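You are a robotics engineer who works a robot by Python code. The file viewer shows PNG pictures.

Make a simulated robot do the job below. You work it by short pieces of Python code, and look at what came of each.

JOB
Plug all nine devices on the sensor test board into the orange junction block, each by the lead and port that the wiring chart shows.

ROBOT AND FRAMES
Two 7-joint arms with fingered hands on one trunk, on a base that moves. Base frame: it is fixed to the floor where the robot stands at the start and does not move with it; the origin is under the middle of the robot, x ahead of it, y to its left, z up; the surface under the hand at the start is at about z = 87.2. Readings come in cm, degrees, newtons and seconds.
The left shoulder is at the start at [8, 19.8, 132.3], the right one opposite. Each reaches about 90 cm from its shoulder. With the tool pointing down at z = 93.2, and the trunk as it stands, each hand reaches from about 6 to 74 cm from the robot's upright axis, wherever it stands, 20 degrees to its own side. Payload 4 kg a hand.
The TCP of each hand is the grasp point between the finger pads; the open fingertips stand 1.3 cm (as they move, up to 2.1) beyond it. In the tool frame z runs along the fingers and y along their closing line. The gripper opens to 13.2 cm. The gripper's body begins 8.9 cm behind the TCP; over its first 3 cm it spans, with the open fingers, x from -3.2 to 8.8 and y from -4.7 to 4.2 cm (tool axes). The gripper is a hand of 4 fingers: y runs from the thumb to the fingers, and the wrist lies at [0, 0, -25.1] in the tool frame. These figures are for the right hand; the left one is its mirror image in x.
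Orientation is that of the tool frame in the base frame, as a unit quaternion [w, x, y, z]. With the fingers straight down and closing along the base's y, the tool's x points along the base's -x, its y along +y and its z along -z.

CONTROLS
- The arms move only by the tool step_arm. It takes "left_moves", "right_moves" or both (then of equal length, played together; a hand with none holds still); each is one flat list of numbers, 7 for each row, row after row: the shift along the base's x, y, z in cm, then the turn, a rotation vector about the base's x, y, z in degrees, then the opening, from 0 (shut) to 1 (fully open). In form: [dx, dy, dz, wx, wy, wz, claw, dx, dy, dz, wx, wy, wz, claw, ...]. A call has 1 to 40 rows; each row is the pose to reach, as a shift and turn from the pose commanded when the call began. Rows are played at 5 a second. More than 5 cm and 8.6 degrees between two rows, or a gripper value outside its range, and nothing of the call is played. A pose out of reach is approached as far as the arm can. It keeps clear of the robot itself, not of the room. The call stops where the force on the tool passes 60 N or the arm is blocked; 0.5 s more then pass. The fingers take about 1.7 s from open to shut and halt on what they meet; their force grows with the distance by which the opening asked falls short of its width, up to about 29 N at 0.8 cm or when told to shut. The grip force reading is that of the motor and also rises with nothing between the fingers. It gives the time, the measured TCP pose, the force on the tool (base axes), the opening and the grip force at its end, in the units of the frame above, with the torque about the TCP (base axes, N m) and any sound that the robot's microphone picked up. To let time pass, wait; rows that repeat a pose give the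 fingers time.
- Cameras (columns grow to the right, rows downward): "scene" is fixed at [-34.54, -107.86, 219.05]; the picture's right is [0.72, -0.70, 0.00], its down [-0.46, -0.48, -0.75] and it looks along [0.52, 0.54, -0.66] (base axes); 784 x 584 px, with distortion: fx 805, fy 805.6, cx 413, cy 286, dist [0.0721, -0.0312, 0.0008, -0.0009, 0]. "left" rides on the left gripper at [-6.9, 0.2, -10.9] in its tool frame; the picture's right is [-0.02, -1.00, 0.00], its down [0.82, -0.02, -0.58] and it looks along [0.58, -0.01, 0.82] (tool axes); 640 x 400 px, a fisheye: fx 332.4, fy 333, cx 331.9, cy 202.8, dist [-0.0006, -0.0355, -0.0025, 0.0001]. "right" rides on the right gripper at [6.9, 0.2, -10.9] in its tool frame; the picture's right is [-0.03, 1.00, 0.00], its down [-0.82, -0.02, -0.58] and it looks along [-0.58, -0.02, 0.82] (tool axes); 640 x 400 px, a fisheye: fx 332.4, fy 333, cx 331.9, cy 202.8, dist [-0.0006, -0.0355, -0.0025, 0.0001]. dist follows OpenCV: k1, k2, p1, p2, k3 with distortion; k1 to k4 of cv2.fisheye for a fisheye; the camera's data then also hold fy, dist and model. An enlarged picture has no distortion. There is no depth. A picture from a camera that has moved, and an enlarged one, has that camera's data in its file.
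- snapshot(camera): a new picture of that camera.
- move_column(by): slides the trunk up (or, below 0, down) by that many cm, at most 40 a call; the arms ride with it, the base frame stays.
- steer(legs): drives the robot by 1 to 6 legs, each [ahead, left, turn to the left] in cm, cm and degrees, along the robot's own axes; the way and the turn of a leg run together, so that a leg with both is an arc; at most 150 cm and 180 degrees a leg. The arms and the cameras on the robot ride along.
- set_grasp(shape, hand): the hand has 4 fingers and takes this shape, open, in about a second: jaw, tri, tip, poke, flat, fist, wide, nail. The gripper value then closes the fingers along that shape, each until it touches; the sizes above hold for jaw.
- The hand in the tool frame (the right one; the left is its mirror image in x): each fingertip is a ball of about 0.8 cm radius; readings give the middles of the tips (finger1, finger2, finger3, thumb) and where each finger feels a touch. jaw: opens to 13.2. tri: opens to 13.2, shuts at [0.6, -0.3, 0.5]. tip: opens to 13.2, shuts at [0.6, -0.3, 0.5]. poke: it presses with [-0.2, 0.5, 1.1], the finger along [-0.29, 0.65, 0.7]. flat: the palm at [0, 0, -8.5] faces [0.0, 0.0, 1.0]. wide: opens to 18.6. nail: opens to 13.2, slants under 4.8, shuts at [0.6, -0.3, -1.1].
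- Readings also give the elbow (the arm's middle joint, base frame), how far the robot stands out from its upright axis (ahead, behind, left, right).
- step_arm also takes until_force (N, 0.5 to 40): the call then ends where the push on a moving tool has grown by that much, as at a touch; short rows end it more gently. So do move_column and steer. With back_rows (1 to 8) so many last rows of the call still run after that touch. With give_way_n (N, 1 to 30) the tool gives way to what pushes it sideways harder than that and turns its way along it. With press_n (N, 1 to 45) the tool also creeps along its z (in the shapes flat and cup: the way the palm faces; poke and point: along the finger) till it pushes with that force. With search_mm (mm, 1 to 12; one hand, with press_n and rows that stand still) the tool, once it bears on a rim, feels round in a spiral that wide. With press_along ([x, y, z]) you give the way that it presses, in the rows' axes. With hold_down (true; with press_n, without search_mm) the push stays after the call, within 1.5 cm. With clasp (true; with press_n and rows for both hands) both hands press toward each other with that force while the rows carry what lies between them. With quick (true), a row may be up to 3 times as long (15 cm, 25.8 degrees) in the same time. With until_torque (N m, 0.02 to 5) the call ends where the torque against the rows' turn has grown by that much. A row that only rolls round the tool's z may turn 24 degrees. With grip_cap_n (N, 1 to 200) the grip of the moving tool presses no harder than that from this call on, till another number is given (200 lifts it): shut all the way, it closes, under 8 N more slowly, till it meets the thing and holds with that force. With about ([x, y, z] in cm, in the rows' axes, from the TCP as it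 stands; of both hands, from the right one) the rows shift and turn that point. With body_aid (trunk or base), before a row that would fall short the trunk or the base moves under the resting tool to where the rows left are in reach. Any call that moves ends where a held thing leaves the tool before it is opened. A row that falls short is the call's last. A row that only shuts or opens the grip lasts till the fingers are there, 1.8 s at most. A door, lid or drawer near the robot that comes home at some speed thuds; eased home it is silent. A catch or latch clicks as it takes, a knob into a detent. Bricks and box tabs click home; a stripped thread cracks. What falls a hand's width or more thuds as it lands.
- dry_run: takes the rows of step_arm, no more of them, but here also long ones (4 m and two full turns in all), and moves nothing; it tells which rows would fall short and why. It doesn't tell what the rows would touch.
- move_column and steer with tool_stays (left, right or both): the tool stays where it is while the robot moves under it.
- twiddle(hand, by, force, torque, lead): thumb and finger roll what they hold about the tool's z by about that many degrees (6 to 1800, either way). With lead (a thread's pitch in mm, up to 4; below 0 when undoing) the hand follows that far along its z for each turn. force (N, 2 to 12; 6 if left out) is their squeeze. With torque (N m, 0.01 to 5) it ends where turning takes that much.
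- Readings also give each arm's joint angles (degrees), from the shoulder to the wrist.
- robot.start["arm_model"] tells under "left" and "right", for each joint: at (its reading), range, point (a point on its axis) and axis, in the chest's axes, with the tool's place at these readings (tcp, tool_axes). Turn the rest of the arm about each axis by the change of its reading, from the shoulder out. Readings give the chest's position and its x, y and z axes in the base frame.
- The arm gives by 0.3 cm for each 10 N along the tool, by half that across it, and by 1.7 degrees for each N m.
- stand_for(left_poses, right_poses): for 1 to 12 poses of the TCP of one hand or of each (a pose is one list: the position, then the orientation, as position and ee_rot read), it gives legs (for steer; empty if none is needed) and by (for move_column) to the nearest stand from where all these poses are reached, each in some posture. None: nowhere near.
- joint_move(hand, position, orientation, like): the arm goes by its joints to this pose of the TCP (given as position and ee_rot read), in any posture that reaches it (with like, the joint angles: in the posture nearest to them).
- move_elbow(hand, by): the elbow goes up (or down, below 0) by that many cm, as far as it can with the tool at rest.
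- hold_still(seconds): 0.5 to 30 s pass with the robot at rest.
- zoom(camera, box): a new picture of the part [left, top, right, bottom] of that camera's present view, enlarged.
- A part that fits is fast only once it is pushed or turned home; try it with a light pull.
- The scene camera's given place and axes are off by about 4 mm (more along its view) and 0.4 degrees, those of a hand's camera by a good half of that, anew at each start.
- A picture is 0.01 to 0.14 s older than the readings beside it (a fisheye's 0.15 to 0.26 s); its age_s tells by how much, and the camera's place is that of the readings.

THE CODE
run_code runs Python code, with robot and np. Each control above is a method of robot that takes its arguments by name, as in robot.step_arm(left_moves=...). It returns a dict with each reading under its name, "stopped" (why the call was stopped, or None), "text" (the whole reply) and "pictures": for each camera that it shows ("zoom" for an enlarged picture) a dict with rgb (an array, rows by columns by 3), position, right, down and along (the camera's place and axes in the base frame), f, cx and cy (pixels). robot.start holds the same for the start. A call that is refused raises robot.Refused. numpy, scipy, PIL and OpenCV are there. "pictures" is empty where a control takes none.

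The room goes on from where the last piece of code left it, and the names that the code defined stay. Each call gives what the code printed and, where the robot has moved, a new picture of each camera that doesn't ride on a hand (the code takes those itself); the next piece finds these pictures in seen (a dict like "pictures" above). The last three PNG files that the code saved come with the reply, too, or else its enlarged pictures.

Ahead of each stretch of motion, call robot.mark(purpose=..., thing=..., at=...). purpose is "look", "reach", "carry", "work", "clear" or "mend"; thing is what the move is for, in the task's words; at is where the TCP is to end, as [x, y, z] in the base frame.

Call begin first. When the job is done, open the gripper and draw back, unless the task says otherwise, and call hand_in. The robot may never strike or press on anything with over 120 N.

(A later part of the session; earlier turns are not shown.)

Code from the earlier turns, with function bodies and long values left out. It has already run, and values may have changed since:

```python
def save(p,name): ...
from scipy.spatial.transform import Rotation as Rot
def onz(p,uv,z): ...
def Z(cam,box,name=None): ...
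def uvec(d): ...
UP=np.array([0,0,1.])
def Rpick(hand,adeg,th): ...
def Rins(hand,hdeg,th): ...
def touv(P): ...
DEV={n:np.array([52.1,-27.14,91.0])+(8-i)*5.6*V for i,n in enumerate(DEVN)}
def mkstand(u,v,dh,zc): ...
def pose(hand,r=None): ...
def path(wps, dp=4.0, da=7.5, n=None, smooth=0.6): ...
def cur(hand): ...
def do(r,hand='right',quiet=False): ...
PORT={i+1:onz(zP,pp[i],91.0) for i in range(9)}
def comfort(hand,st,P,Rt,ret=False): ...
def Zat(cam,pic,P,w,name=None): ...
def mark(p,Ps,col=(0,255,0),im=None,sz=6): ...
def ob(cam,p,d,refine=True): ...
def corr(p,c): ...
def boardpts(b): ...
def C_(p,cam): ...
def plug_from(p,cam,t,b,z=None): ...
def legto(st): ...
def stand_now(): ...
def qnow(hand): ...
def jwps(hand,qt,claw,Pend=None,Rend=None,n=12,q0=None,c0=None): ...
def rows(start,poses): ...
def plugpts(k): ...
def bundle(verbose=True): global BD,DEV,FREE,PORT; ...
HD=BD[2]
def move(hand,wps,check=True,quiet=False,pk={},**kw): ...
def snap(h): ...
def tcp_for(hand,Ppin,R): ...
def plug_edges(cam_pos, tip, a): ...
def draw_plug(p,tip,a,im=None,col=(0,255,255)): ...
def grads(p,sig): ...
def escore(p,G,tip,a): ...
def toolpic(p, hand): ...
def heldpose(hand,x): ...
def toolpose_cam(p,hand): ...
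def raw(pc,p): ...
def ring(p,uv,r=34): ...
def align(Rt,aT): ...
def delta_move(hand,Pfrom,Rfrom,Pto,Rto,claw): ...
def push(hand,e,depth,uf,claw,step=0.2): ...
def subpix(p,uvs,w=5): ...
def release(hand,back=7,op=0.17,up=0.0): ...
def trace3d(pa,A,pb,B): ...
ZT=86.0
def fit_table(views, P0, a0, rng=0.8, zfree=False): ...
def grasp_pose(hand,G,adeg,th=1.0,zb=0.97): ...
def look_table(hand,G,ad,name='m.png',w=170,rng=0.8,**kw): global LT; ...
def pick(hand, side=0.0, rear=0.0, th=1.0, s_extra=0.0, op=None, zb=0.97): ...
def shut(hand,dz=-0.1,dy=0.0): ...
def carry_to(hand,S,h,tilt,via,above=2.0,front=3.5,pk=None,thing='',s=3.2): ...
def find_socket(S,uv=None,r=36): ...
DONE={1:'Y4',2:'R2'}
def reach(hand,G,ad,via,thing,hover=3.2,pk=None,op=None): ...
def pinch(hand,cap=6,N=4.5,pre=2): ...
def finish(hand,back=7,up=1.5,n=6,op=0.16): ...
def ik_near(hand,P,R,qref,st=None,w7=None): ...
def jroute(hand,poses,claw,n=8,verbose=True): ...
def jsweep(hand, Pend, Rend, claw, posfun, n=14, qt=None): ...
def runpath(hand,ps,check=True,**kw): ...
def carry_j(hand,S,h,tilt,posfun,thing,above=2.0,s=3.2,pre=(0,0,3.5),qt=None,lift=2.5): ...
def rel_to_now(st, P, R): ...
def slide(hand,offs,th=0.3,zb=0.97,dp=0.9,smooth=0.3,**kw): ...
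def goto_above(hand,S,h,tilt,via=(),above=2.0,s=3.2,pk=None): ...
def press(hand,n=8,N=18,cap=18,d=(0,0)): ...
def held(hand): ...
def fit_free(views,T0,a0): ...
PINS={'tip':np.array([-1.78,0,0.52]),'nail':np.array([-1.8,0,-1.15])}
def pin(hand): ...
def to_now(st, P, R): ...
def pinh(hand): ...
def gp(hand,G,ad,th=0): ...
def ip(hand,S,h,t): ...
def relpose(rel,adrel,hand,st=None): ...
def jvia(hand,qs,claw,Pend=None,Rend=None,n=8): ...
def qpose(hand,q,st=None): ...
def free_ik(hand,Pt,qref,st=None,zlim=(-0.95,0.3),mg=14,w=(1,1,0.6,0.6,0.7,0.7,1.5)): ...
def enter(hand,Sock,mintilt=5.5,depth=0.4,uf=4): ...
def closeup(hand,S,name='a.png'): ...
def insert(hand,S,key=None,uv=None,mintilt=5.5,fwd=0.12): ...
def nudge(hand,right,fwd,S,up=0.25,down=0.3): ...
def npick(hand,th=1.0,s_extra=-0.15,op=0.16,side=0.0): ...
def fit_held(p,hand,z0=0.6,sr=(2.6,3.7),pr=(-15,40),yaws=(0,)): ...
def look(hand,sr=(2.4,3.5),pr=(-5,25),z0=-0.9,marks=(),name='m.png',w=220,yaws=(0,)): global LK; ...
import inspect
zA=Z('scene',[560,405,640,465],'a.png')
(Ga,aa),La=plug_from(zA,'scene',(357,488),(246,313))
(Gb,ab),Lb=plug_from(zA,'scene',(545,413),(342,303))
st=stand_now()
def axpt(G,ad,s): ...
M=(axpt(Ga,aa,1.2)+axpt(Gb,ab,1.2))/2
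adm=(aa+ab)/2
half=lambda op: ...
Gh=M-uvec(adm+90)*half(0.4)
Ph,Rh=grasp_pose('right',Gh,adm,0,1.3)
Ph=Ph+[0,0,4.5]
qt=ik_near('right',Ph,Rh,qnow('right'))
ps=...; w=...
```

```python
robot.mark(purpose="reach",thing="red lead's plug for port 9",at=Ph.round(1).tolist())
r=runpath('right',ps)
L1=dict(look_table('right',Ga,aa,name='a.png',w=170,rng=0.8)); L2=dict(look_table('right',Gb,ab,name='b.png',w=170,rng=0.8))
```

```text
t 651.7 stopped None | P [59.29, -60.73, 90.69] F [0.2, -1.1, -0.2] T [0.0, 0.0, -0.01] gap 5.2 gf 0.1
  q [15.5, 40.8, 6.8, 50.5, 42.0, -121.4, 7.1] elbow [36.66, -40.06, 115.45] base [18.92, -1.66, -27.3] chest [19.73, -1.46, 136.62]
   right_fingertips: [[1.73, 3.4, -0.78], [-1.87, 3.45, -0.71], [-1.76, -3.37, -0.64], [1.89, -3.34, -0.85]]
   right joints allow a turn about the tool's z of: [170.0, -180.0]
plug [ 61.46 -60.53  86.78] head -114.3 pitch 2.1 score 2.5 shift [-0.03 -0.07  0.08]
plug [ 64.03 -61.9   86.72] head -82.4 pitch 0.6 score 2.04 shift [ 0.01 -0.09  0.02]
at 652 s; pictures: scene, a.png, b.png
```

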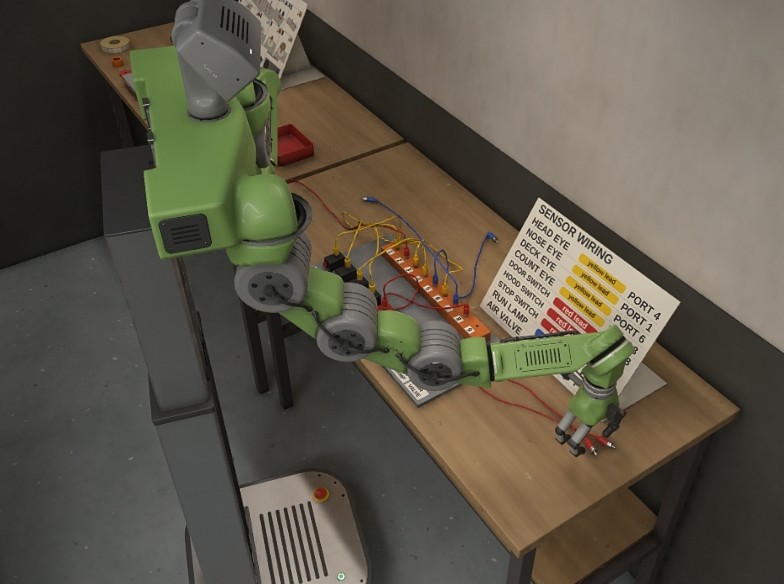

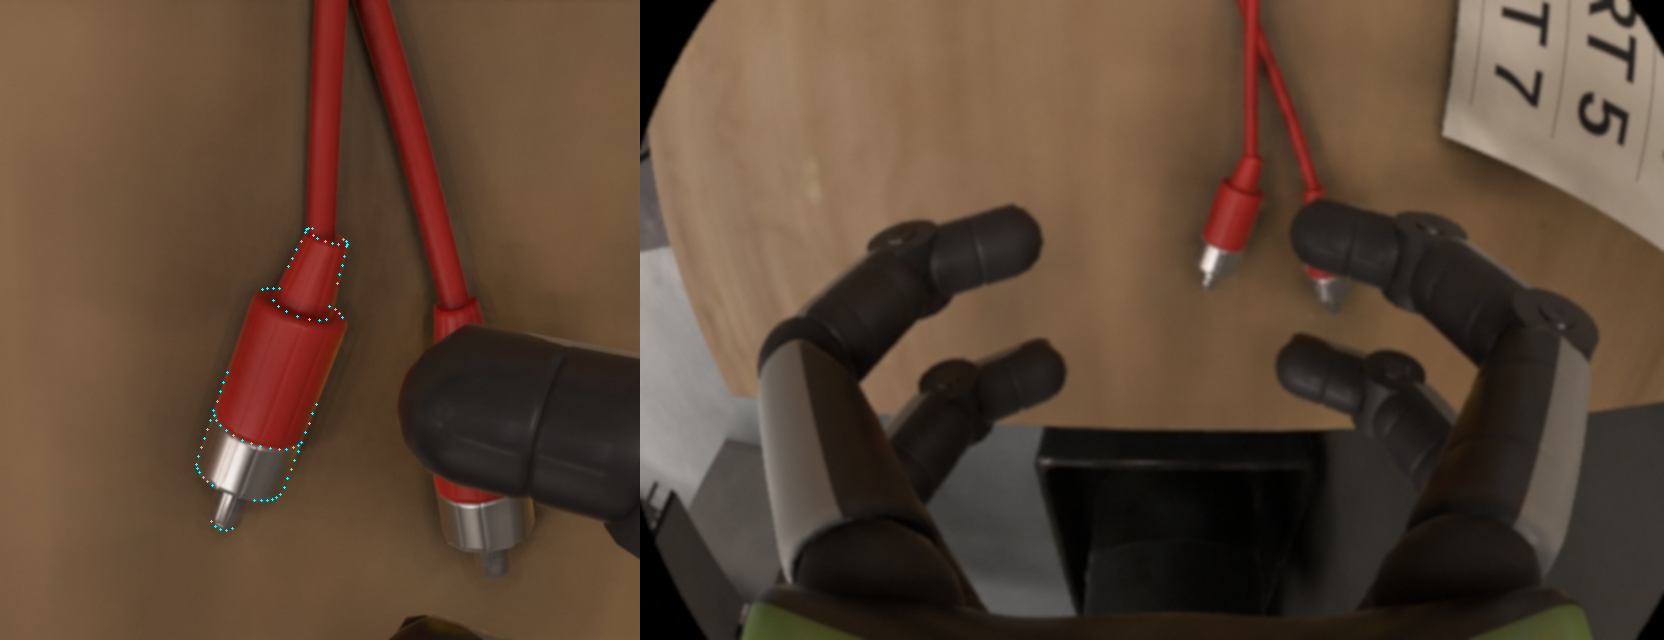

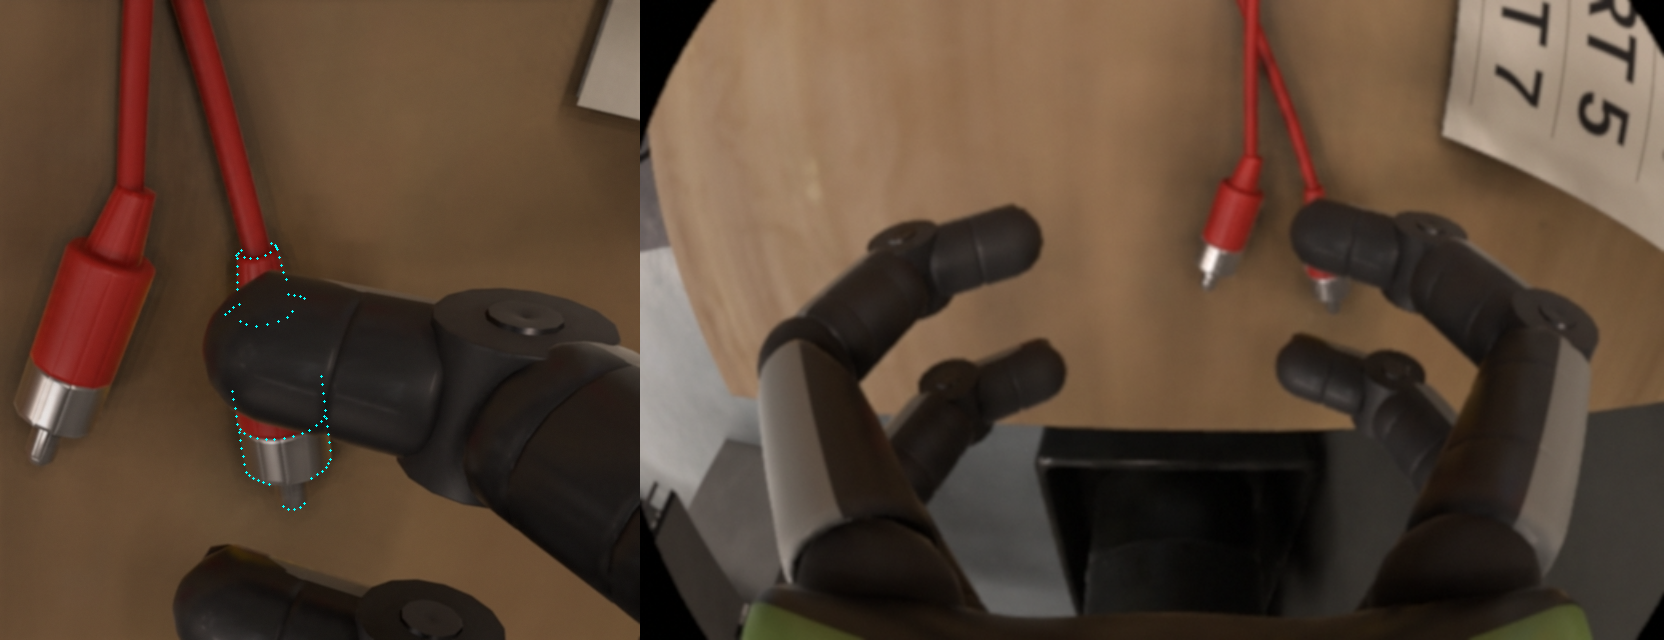

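```python
Ga,aa,Gb,ab=L1['G'],L1['ad'],L2['G'],L2['ad']
M=(axpt(Ga,aa,1.1)+axpt(Gb,ab,1.1))/2; adm=(aa+ab)/2; a=uvec(adm); l=uvec(adm+90)
def rowpose(F,ad,z,op=0.6,sg=1):
    P=F-sg*uvec(ad+90)*4.75-uvec(ad)*1.8; P[2]=z
    return delta_move('right',LT['Pc'],LT['Rc'],P,Rpick('right',ad,0),op)
F1=M-l*2.3-a*0.3; F2=M-l*4.6-a*0.8
Gx=F2-uvec(-106+90)*1.45-uvec(-106)*1.3
Pe,Re=grasp_pose('right',Gx,-110,0,1.3); Pe=Pe+[0,0,3]
w=[rowpose(M,adm,89.8),rowpose(M,adm,89.0),rowpose(M,adm,87.55),rowpose(F1,-102,87.55),rowpose(F2,-106,87.55),rowpose(F2+l*0.3,-106,89.6),delta_move('right',LT['Pc'],LT['Rc'],Pe,Re,0.16)]
robot.mark(purpose="work",thing="draw the red plug clear of its twin",at=Pe.round(1).tolist())
r=move('right',w,check=False,pk=dict(dp=0.9,da=4,smooth=0.25))
look_table('right',Gx,-110,name='a.png',w=200,rng=1.2);
```

```text
t 656.3 stopped None | P [57.6, -58.28, 88.95] F [-1.4, 0.3, -0.5] T [0.0, 0.01, -0.02] gap 1.97 gf 0.1
  q [14.3, 31.0, 12.3, 57.0, 43.1, -124.4, 22.1] elbow [34.82, -37.85, 112.26] base [18.92, -1.66, -27.3] chest [19.73, -1.44, 136.62]
   right_fingertips: [[1.77, 1.65, -1.14], [-1.78, 1.74, -1.23], [-1.81, -1.67, -1.19], [1.92, -1.9, -1.1]]
   right joints allow a turn about the tool's z of: [150.0, -190.0]
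plug [ 57.99 -59.61  86.82] head -112.9 pitch 3.4 score 2.41 shift [1.02 0.49 0.07]
at 656 s; pictures: scene, a.png
```

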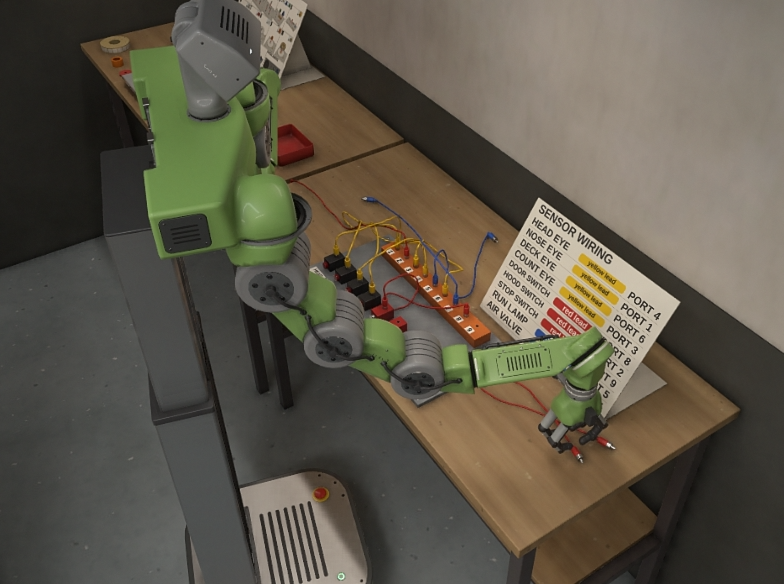

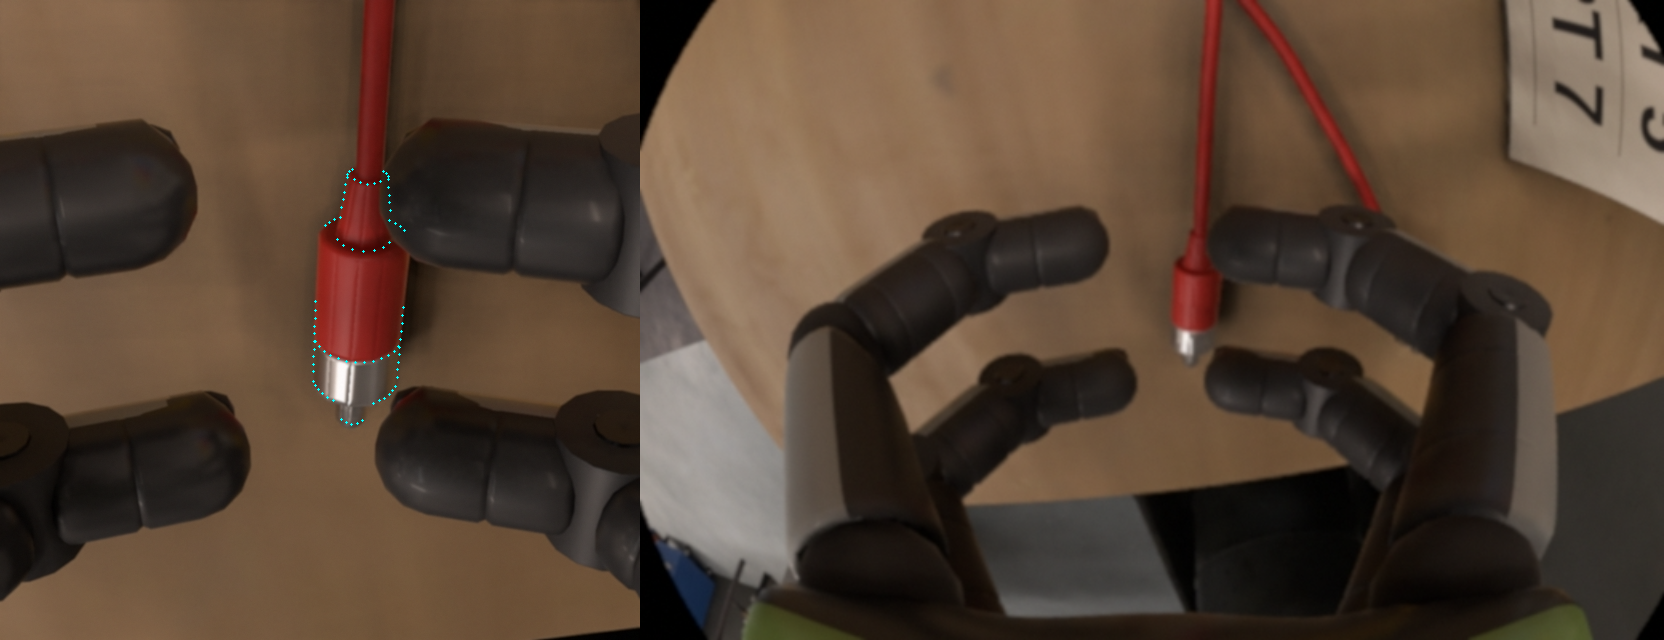

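```python
robot.mark(purpose="reach",thing="red lead's plug for port 9",at=grasp_pose('right',LT['G'],LT['ad'],1,1.2)[0].round(1).tolist())
npick('right',th=1.0,s_extra=-0.25);
```

```text
t 660.1 stopped None | P [58.65, -58.25, 85.76] F [-1.4, -1.0, 3.9] T [-0.01, 0.0, 0.02] gap 0.21 gf 6.9
  q [13.6, 34.8, 7.2, 51.5, 37.1, -114.0, 19.4] elbow [35.39, -37.98, 112.73] base [18.92, -1.66, -27.3] chest [19.7, -1.41, 136.62]
   right_fingertips: [[1.83, 0.56, -1.04], [-1.88, 1.22, -1.15], [-1.83, -1.37, -1.16], [1.76, -0.85, -0.99]]
   right_touch: [[1.84, 0.64, -0.16], [-1.93, 0.73, -1.11], [-1.77, -0.72, -1.15], -]
   right joints allow a turn about the tool's z of: [150.0, -190.0]
held s,pitch,y,yaw,z [ 2.9   0.4   0.04  0.99 -0.95] score 2.57 | tip [ 56.91 -62.74  86.78] axis [-0.37 -0.93  0.  ]
at 660 s; pictures: scene, m.png
```

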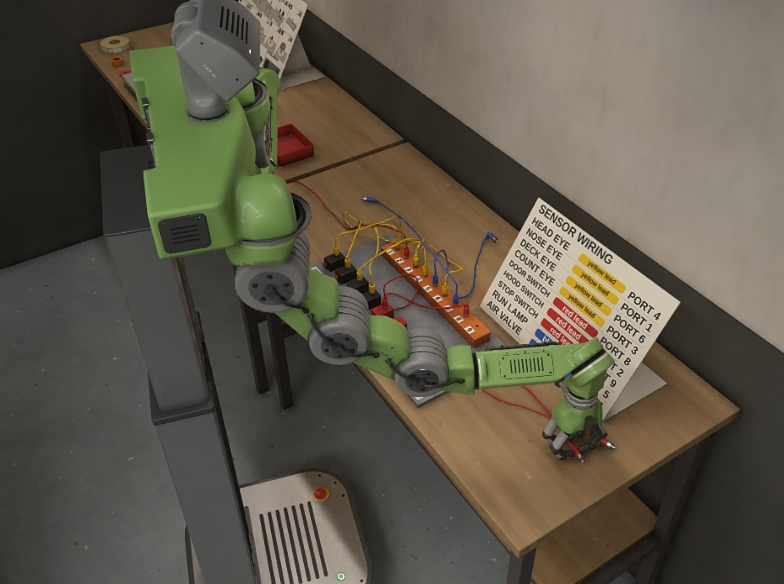

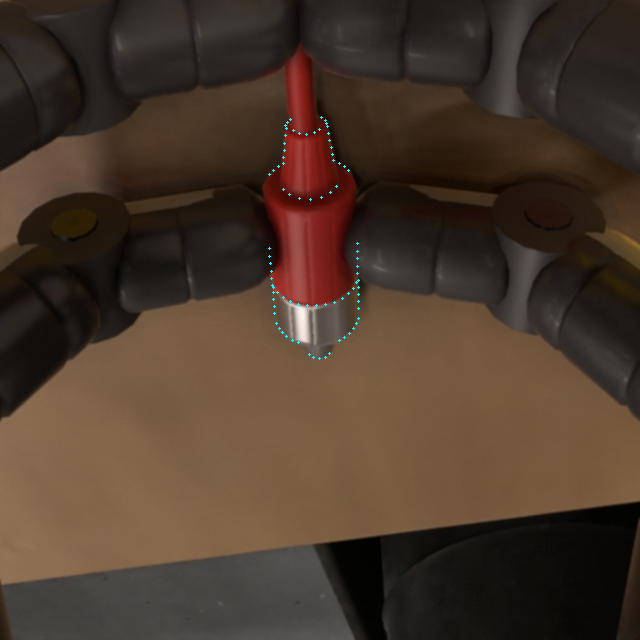

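```python
def over(hand,S,h,t,hgt=1.8):
    R=Rins(hand,HD+h,t); return S+[0,0,hgt]-R@LK['tipT'],R
P9,R9=over('right',PORT[9],28,4.5); print(P9,comfort('right',stand_now(),P9,R9,True))
c=cur('right'); 
qt=np.array(comfort('right',stand_now(),P9,R9,True)[1],float)
w0=[(c[0]+[0,0,1.5],c[1],0.0)]
w=jsweep('right',P9,R9,0.0,[((58.5,-57,91),0.1),((58,-48,99),0.35),((60,-34,102),0.65),((65.5,-26,99.5),0.9)],n=14)
for P,R,c_ in w: print(P.round(1),R[:,2].round(2),R[:,0].round(2))
ps=path([c]+w0+w,dp=3.5,da=7); print(len(ps)); print(robot.dry_run(right_moves=rows(c,ps))['text'])
```

```text
[ 68.74 -23.83  96.66] (22, [-11, -39, 72, 40, 119, -42, -14])
q [  13.6   34.8    7.2   51.5   37.1 -114.    19.4] -> [-10. -13.   8.  93.  96. -41.  13.]
[ 58.5 -57.4  89.5] [ 0.12  0.05 -0.99] [0.39 0.92 0.09]
[ 58.4 -55.5  92.4] [ 0.23  0.11 -0.97] [0.38 0.9  0.19]
[ 58.3 -52.9  94.7] [ 0.34  0.16 -0.93] [0.37 0.88 0.29]
[ 58.1 -50.3  96.9] [ 0.44  0.22 -0.87] [0.35 0.85 0.39]
[ 58.  -47.7  99.1] [ 0.53  0.27 -0.8 ] [0.33 0.81 0.49]
[ 58.5 -44.3  99.8] [ 0.61  0.32 -0.73] [0.31 0.75 0.58]
[ 59.  -41.  100.5] [ 0.68  0.35 -0.64] [0.28 0.69 0.67]
[ 59.5 -37.7 101.2] [ 0.74  0.38 -0.56] [0.25 0.62 0.75]
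[ 60.  -34.3 101.9] [ 0.79  0.39 -0.46] [0.22 0.53 0.82]
[ 61.4 -31.9 101.4] [ 0.84  0.39 -0.38] [0.19 0.44 0.88]
[ 63.  -29.7 100.6] [ 0.88  0.38 -0.29] [0.15 0.34 0.93]
[ 64.6 -27.4  99.9] [ 0.91  0.36 -0.21] [0.13 0.24 0.96]
[ 66.4 -25.4  98.7] [ 0.93  0.33 -0.14] [0.1  0.13 0.99]
[ 68.7 -23.8  96.7] [ 0.95  0.3  -0.08] [0.07 0.02 1.  ]
17
every row is in reach
right fingertips at the last pose, as now bent (base frame): [[68.0, -24.7, 98.5], [67.8, -25.4, 94.9], [67.1, -23.0, 94.9], [67.6, -23.3, 98.5]]
at 660 s; pictures: scene
```

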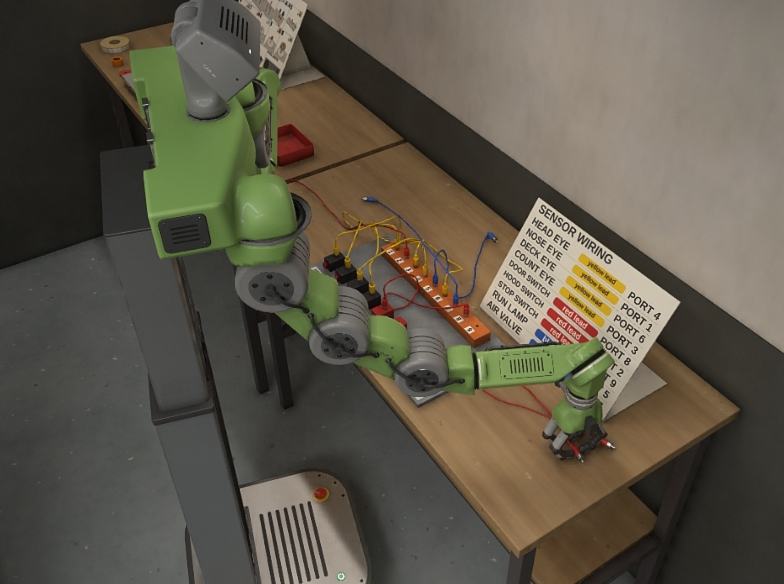

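```python
robot.mark(purpose="carry",thing="red lead's plug to port 9",at=P9.round(1).tolist())
do(robot.step_arm(right_moves=[0,0,0,0,0,0,0.0]*2,grip_cap_n=12),'right',quiet=True)
r=runpath('right',ps)
look('right',sr=(2.5,3.5),pr=(-9,12),z0=-0.95,marks=[PORT[9]]);
```

```text
t 665.4 stopped None | P [68.85, -23.64, 96.57] F [0.3, 0.3, 0.0] T [0.02, 0.04, -0.01] gap 0.18 gf 12.2
  q [-9.5, -16.9, 15.6, 88.8, 96.2, -40.8, 12.9] elbow [15.69, -21.83, 103.74] base [18.92, -1.66, -27.3] chest [19.53, -1.27, 136.58]
   right_fingertips: [[1.83, 0.56, -1.04], [-1.88, 1.22, -1.15], [-1.79, -1.25, -1.18], [1.83, -0.7, -1.09]]
   right_touch: [-, [-1.93, 0.6, -0.98], [-1.73, -0.79, -1.05], -]
   right joints allow a turn about the tool's z of: [200.0, -180.0]
held s,pitch,y,yaw,z [ 2.91  0.95  0.04  1.67 -0.83] score 2.53 | tip [ 67.87 -24.13  92.05] axis [-0.05 -0.04 -1.  ]
at 665 s; pictures: scene, m.png
```

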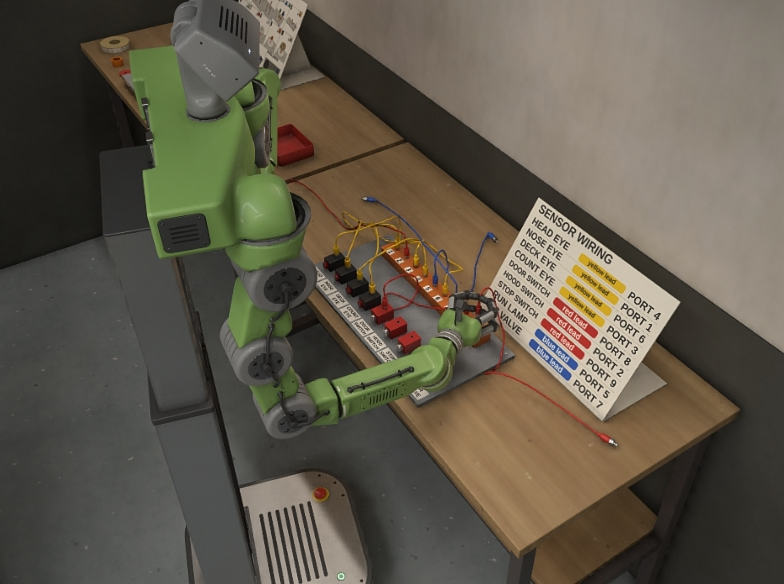

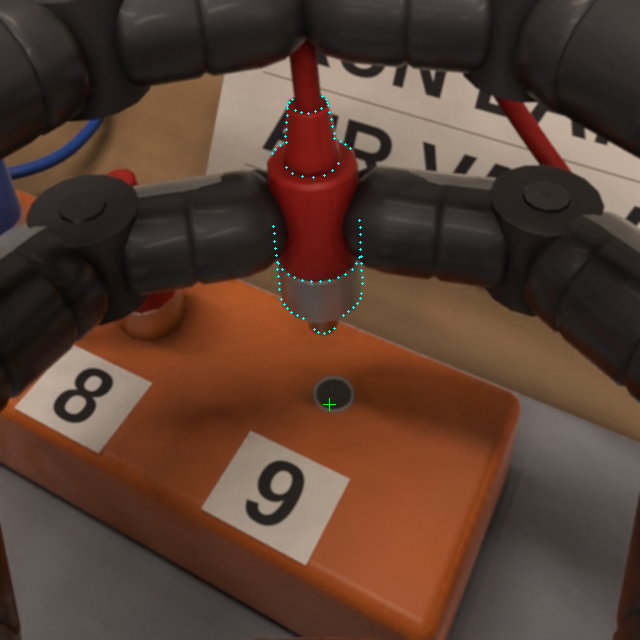

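```python
Sock=insert('right',PORT[9],uv=(333,394),mintilt=4.5,fwd=0.08)
```

```text
socket px [333. 394.] at [ 67.74 -24.31  90.25] off model [ 0.21 -0.01  0.  ]
tilt 1.0 height 1.8 lateral [-0.06 -0.16]
t 667.2 stopped None | P [68.67, -24.02, 94.38] F [-1.3, 0.9, 2.9] T [0.07, 0.07, -0.04] gap 0.04 gf 28.6
  q [-9.1, -14.6, 12.5, 85.8, 102.0, -40.6, 6.9] elbow [16.34, -21.94, 103.5] base [18.92, -1.66, -27.3] chest [19.31, -1.16, 136.59]
   right_fingertips: [[1.89, 0.24, -1.2], [-1.77, 1.1, -1.26], [-1.79, -1.25, -1.18], [1.84, -0.43, -1.15]]
   right_touch: [-, [-1.66, 0.56, -0.79], [-2.0, -0.67, -0.79], -]
   right joints allow a turn about the tool's z of: [200.0, -180.0]
held s,pitch,y,yaw,z [ 3.   -0.96  0.04  0.12 -0.81] score 2.55 | tip [ 67.58 -24.32  89.86] axis [-0.1  -0.01 -1.  ]
at 668 s; pictures: scene, m1.png, a.png
```

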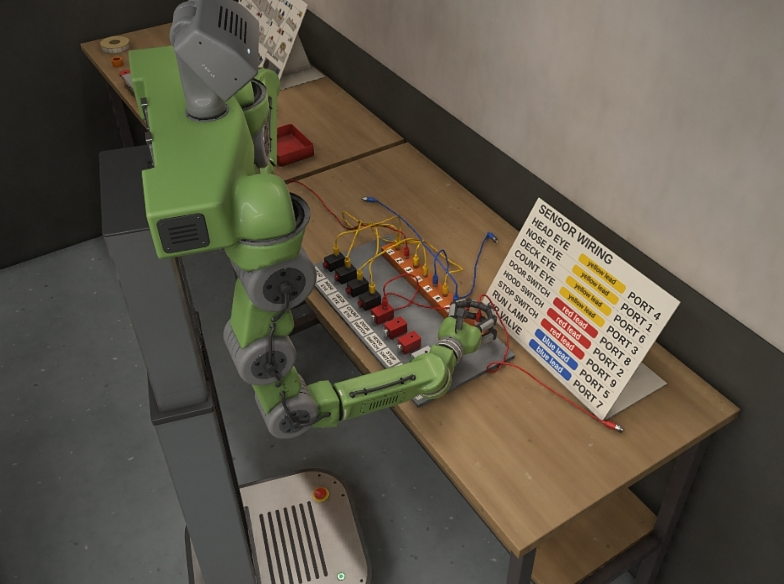

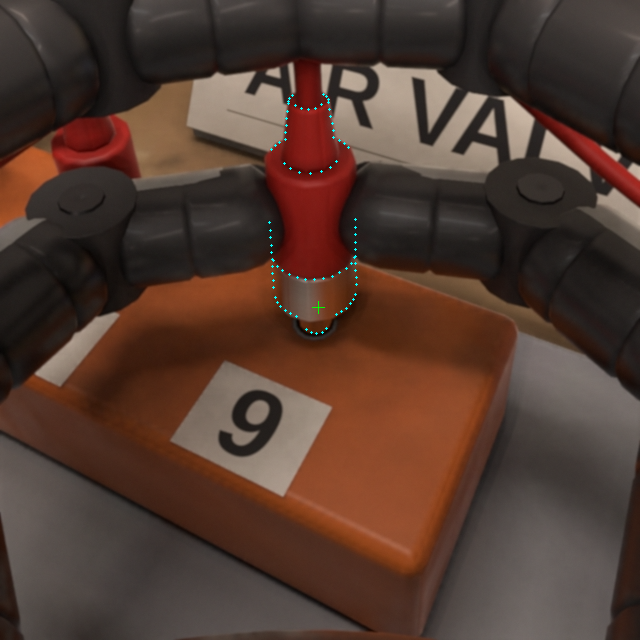

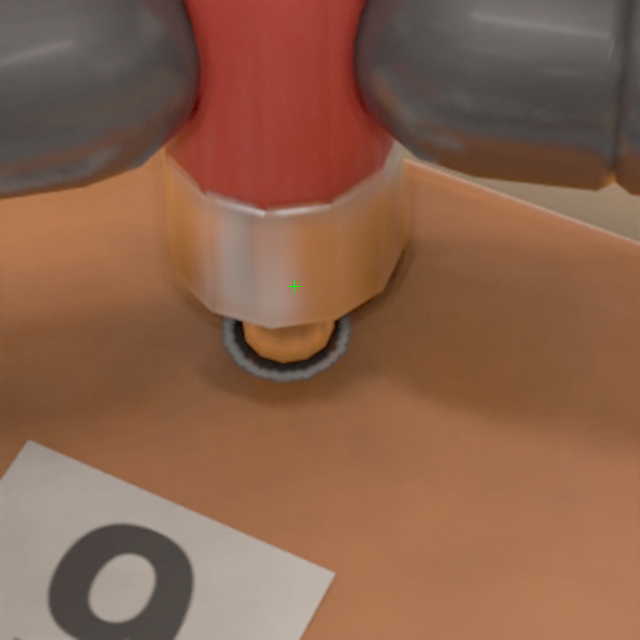

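```python
r=press('right',n=6,cap=200,d=(-0.08,-0.02))
closeup('right',Sock)
```

```text
t 669.1 stopped None | P [68.7, -24.12, 94.21] F [0.0, 1.4, 17.9] T [0.02, 0.17, -0.06] gap 0.03 gf 29.1
  q [-8.7, -13.5, 11.5, 84.6, 104.4, -41.7, 5.0] elbow [16.61, -22.11, 103.31] base [18.92, -1.66, -27.3] chest [19.2, -1.08, 136.6]
   right_fingertips: [[1.89, 0.24, -1.2], [-1.77, 1.1, -1.26], [-1.79, -1.25, -1.18], [1.84, -0.43, -1.15]]
   right_touch: [-, [-1.84, 0.61, -0.9], [-1.85, -0.57, -0.79], -]
   right joints allow a turn about the tool's z of: [200.0, -170.0]
went 0.17
at 669 s; pictures: scene, a.png
```

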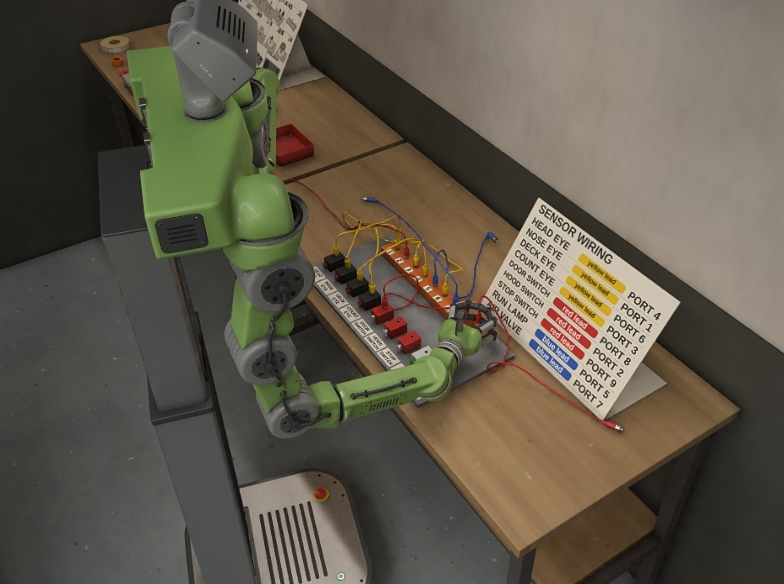

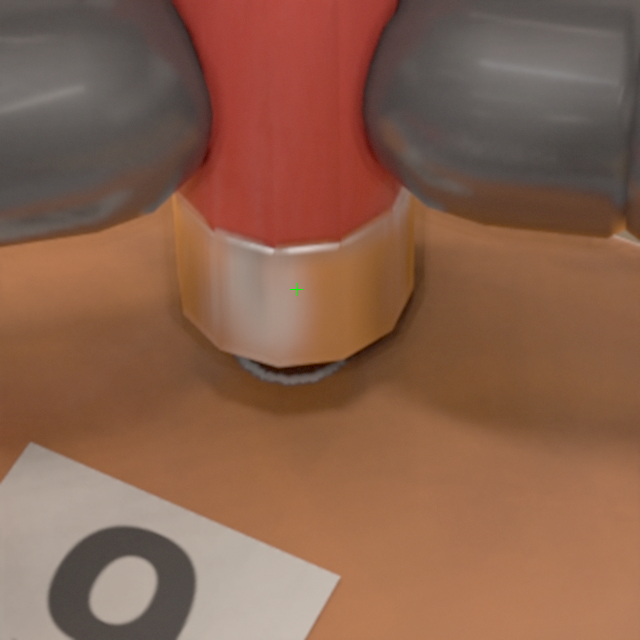

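```python
P,Rt=pose('right'); ax=np.cross(UP,Rt[:,2]); ax/=np.linalg.norm(ax)
rw=[]
for s in (0.3,0.65,1,1,1,1):
    rvv=(Rot.from_rotvec(UP*10*s,degrees=True)*Rot.from_rotvec(-ax*2.7*s,degrees=True)).as_rotvec(degrees=True)
    rw+=[0,0,0,*map(float,rvv),0.0]
ab_=(np.r_[67.6,-24.33,90.0]-P); print(ab_)
z0=P[2]
r=do(robot.step_arm(right_moves=rw,about=[float(x) for x in ab_],press_n=19,press_along=[0,0,-1],grip_cap_n=200),'right'); print('went',z0-pose('right')[0][2])
closeup('right',Sock)
```

```text
[-1.1  -0.21 -4.21]
t 670.5 stopped None | P [68.49, -24.07, 93.74] F [-2.8, 2.2, 18.3] T [0.0, 0.19, -0.06] gap 0.02 gf 29.0
  q [-2.9, -7.2, 9.1, 78.0, 112.5, -60.4, 5.7] elbow [19.1, -23.47, 103.25] base [18.91, -1.66, -27.3] chest [19.15, -1.1, 136.6]
   right_fingertips: [[1.89, 0.24, -1.2], [-1.77, 1.1, -1.26], [-1.79, -1.25, -1.18], [1.84, -0.43, -1.15]]
   right_touch: [-, [-1.82, 0.6, -0.84], [-1.9, -0.73, -0.84], -]
   right joints allow a turn about the tool's z of: [170.0, -170.0]
   heard: snap
went 0.46999999999999886
at 671 s; pictures: scene, a.png
```

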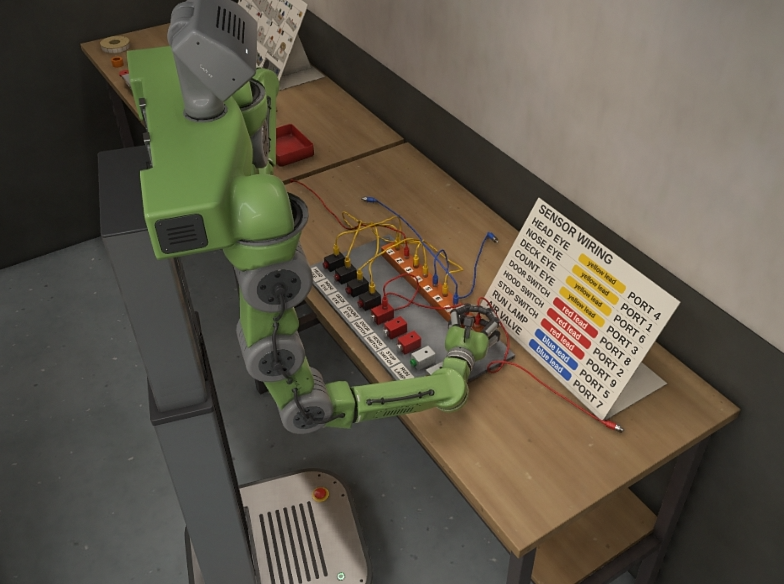

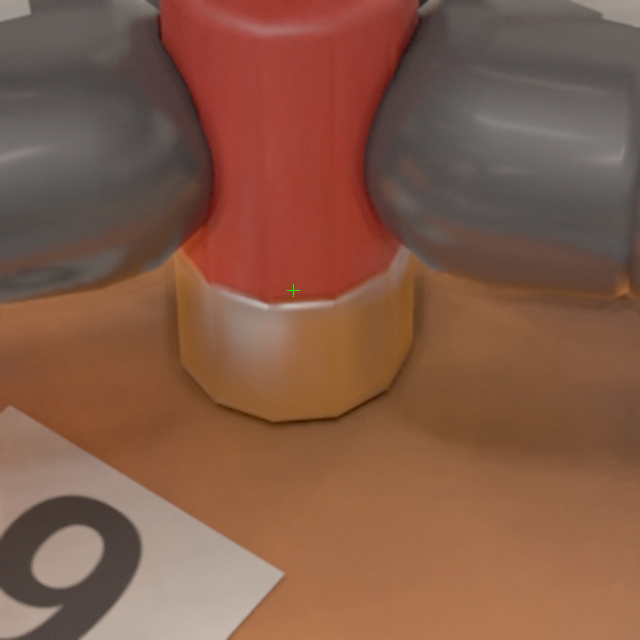

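```python
DONE[9]='R1'
release('right',back=6,op=0.16,up=3.5)
zA=Z('scene',[570,390,650,450],'a.png'); zB=Z('scene',[440,280,650,437],'b.png'); save(snap('right'),'c.png')
```

```text
t 672.6 stopped None | P [63.05, -26.62, 96.67] F [0.0, 0.2, 0.3] T [0.0, 0.01, -0.01] gap 2.13 gf 0.0
  q [7.0, -16.4, 13.1, 88.5, 110.9, -72.6, 17.3] elbow [15.59, -21.24, 103.43] base [18.92, -1.66, -27.3] chest [19.61, -1.22, 136.63]
   right_fingertips: [[1.83, 1.97, -1.03], [-1.81, 1.87, -1.17], [-1.7, -1.8, -1.18], [1.78, -1.91, -1.1]]
   right joints allow a turn about the tool's z of: [160.0, -190.0]
at 673 s; pictures: scene, a.png, b.png, c.png
```

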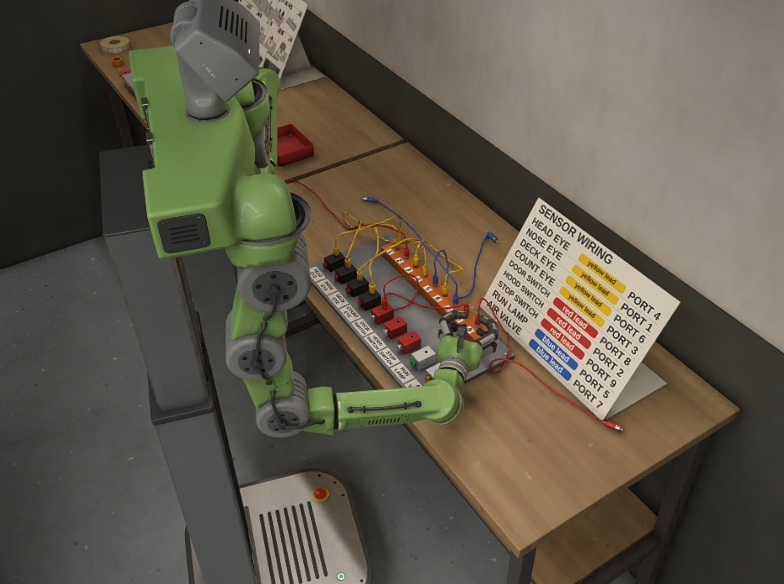

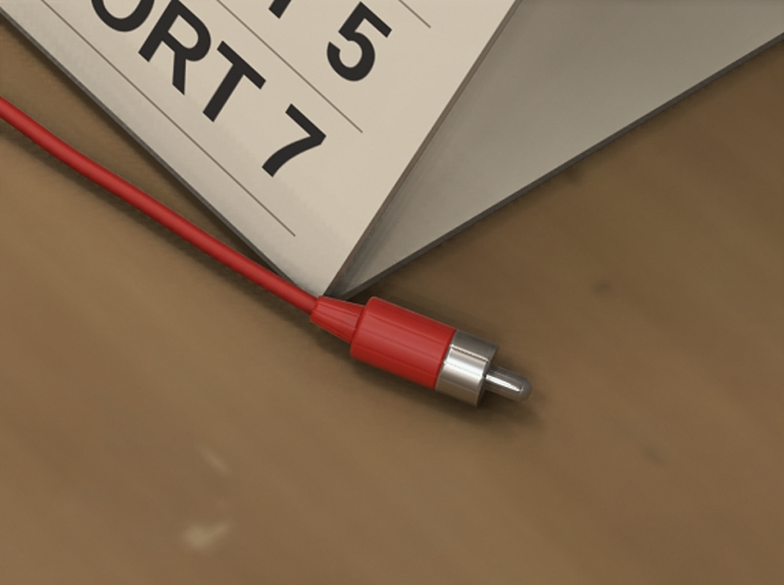

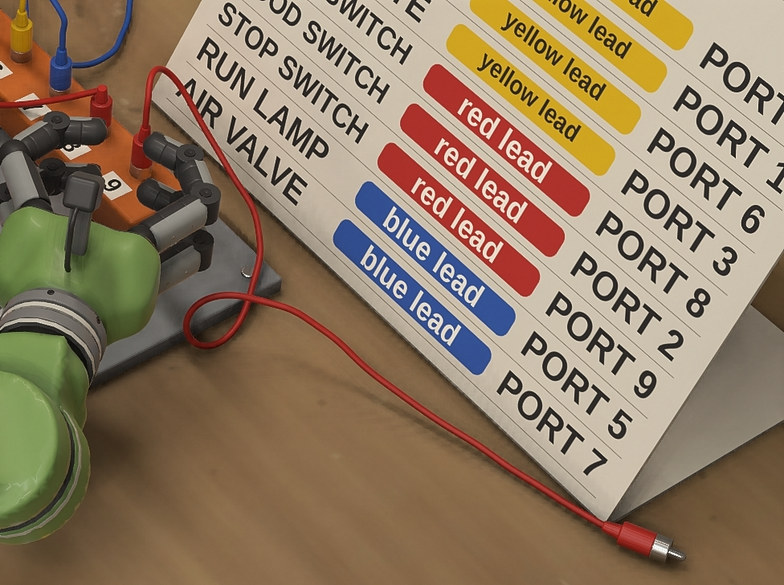

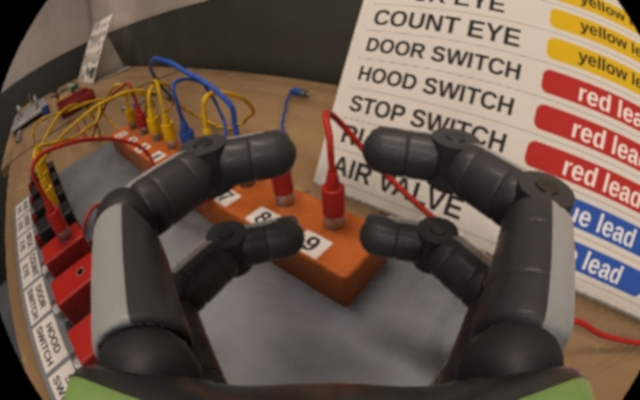

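```python
(Gb,ab),Lb=plug_from(zA,'scene',(530,389),(316,309)); print(Gb,ab,Lb, onz(C_(zA,'scene'),[(322,300),(784,35),(0,12)],ZT))
adh=-85
def nearpose(F,ad,z):   # F: where the camera-side fingertip of the wall-side row goes
    P=F-uvec(ad+90)*4.75+uvec(ad)*1.8; P[2]=z; return P,Rpick('right',ad,0)
F0=axpt(Gb,ab,2.3)+uvec(ab+90)*2.0; print(F0)
Ph,Rh=nearpose(F0,adh,91.5); print(Ph,comfort('right',stand_now(),Ph,Rh,True))
w=jsweep('right',Ph,Rh,0.6,[((60,-31,100.5),0.2),((59.5,-46,102),0.55),((63,-60,97),0.87)],n=12)
for P,R,c in w: print(P.round(1),R[:,2].round(2),R[:,0].round(2))
ps=path([cur('right')]+w); print(len(ps)); print(robot.dry_run(right_moves=rows(cur('right'),ps))['text'])
```

```text
[ 68.39 -60.59  86.7 ] -71.6702878851037 4.67327775683073 [[ 68.75 -58.85  86.  ]
 [ 82.23 -61.6   86.  ]
 [ 70.33 -49.02  86.  ]]
[ 70.57 -60.82  86.7 ]
[ 66.   -63.02  91.5 ] (-1, None)
Traceback (most recent call last):
  File "code263", line 7, in <module>
    w=jsweep('right',Ph,Rh,0.6,[((60,-31,100.5),0.2),((59.5,-46,102),0.55),((63,-60,97),0.87)],n=12)
  File "code70", line 4, in jsweep
    q=qnow(hand); qt=ik_near(hand,Pend,Rend,q) if qt is None else qt; print('q',q,'->',qt.round())
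                                                                                       ^^^^^^^^
AttributeError: 'NoneType' object has no attribute 'round'
at 673 s; pictures: none, as the robot has not moved
```

```python
s0=stand_now(); print(touv(np.array([s0[0],s0[1],0])))
Pk,Rk=nearpose(F0,adh,87.6)
for st in [(s0[0],s0[1],s0[2],z) for z in (136,132,128)]+[mkstand(-26,v,dh,z) for v in (59,55,51) for dh in (-16,-8) for z in (136,132)]:
    print(np.round(st,1),comfort('right',st,Ph,Rh),comfort('right',st,Pk,Rk),comfort('right',st,*gp('right',(60,-60.5),-95)),[comfort('right',st,*ip('right',DEV['STOP'],h,1)) for h in (30,40,50)])
```

```text
[-26.14  59.51   0.  ]
[ 18.9  -1.7 -27.3 136. ] -1 -1 33 [18, 23, 17]
[ 18.9  -1.7 -27.3 132. ] -1 -1 41 [15, 22, 17]
[ 18.9  -1.7 -27.3 128. ] 15 -1 36 [13, 22, 17]
[ 19.   -2.2 -26.8 136. ] -1 -1 31 [17, 23, 17]
[ 19.   -2.2 -26.8 132. ] -1 -1 39 [13, 23, 18]
[ 19.   -2.2 -18.8 136. ] 24 -1 38 [18, 16, 9]
[ 19.   -2.2 -18.8 132. ] 30 26 39 [13, 16, 9]
[ 18.2  -6.1 -26.8 136. ] 21 -1 39 [5, 24, 24]
[ 18.2  -6.1 -26.8 132. ] 24 20 39 [3, 22, 25]
[ 18.2  -6.1 -18.8 136. ] 29 23 41 [-1, 25, 19]
[ 18.2  -6.1 -18.8 132. ] 39 29 37 [1, 19, 19]
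[ 17.5 -10.  -26.8 136. ] 28 18 41 [2, 15, 29]
[ 17.5 -10.  -26.8 132. ] 28 30 37 [2, 11, 29]
[ 17.5 -10.  -18.8 136. ] 36 28 39 [11, 13, 28]
[ 17.5 -10.  -18.8 132. ] 33 36 33 [3, 10, 28]
at 673 s; pictures: none, as the robot has not moved
```

```python
stH=mkstand(-26,52,-11,136.5); adh=-100
F0=axpt(Gb,ab,1.6)+uvec(ab+90)*1.9
Ph,Rh=nearpose(F0,adh,91.5); Pk,Rk=nearpose(F0,adh,87.6)
print(comfort('right',stH,Ph,Rh),comfort('right',stH,Pk,Rk),[comfort('right',stH,*ip('right',DEV['STOP'],h,1)) for h in (40,45,50)],legto(stH))
robot.mark(purpose="reach",thing="red lead's free plug for the STOP SWITCH",at=Ph.round(1).tolist())
r=do(robot.steer(legs=[legto(stH)]),'right')
w=jsweep('right',Ph,Rh,0.6,[((60,-33,101),0.2),((59.5,-47,102),0.55),((63,-61,97),0.87)],n=12)
ps=path([cur('right')]+w); print(len(ps))
r=runpath('right',ps)
look_table('right',Gb,ab,name='a.png',w=200,rng=0.8);
```

```text
32 30 [16, 25, 27] [1.928255549041035, -7.258740936568122, 5.544036169048383]
t 674.3 stopped None | P [63.98, -29.9, 96.53] F [0.6, -0.2, -0.7] T [0.0, -0.02, 0.03] gap 2.13 gf 0.0
  q [7.0, -16.4, 13.1, 88.5, 110.9, -72.6, 17.2] elbow [16.38, -28.72, 103.67] base [18.1, -9.06, -21.7] chest [18.31, -9.02, 136.54]
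   right_fingertips: [[1.83, 1.97, -1.03], [-1.81, 1.87, -1.17], [-1.7, -1.8, -1.18], [1.78, -1.91, -1.1]]
q [  7.  -16.4  13.1  88.5 110.9 -72.6  17.2] -> [  12.   41.   14.   41.   40. -118.   16.]
16
t 678.1 stopped None | P [65.88, -62.35, 91.66] F [0.4, 0.2, 0.3] T [-0.03, -0.03, 0.0] gap 7.82 gf 0.1
  q [12.7, 44.5, 2.9, 51.2, 42.3, -122.2, 17.7] elbow [40.44, -44.94, 115.83] base [18.11, -9.02, -21.7] chest [18.43, -8.71, 136.54]
   right_fingertips: [[1.81, 4.72, 0.55], [-1.87, 4.87, 0.52], [-1.89, -4.78, 0.54], [1.79, -4.72, 0.46]]
   right joints allow a turn about the tool's z of: [160.0, -190.0]
plug [ 68.4  -60.55  86.73] head -73.3 pitch 1.2 score 2.58 shift [0.01 0.04 0.03]
at 678 s; pictures: scene, a.png
```

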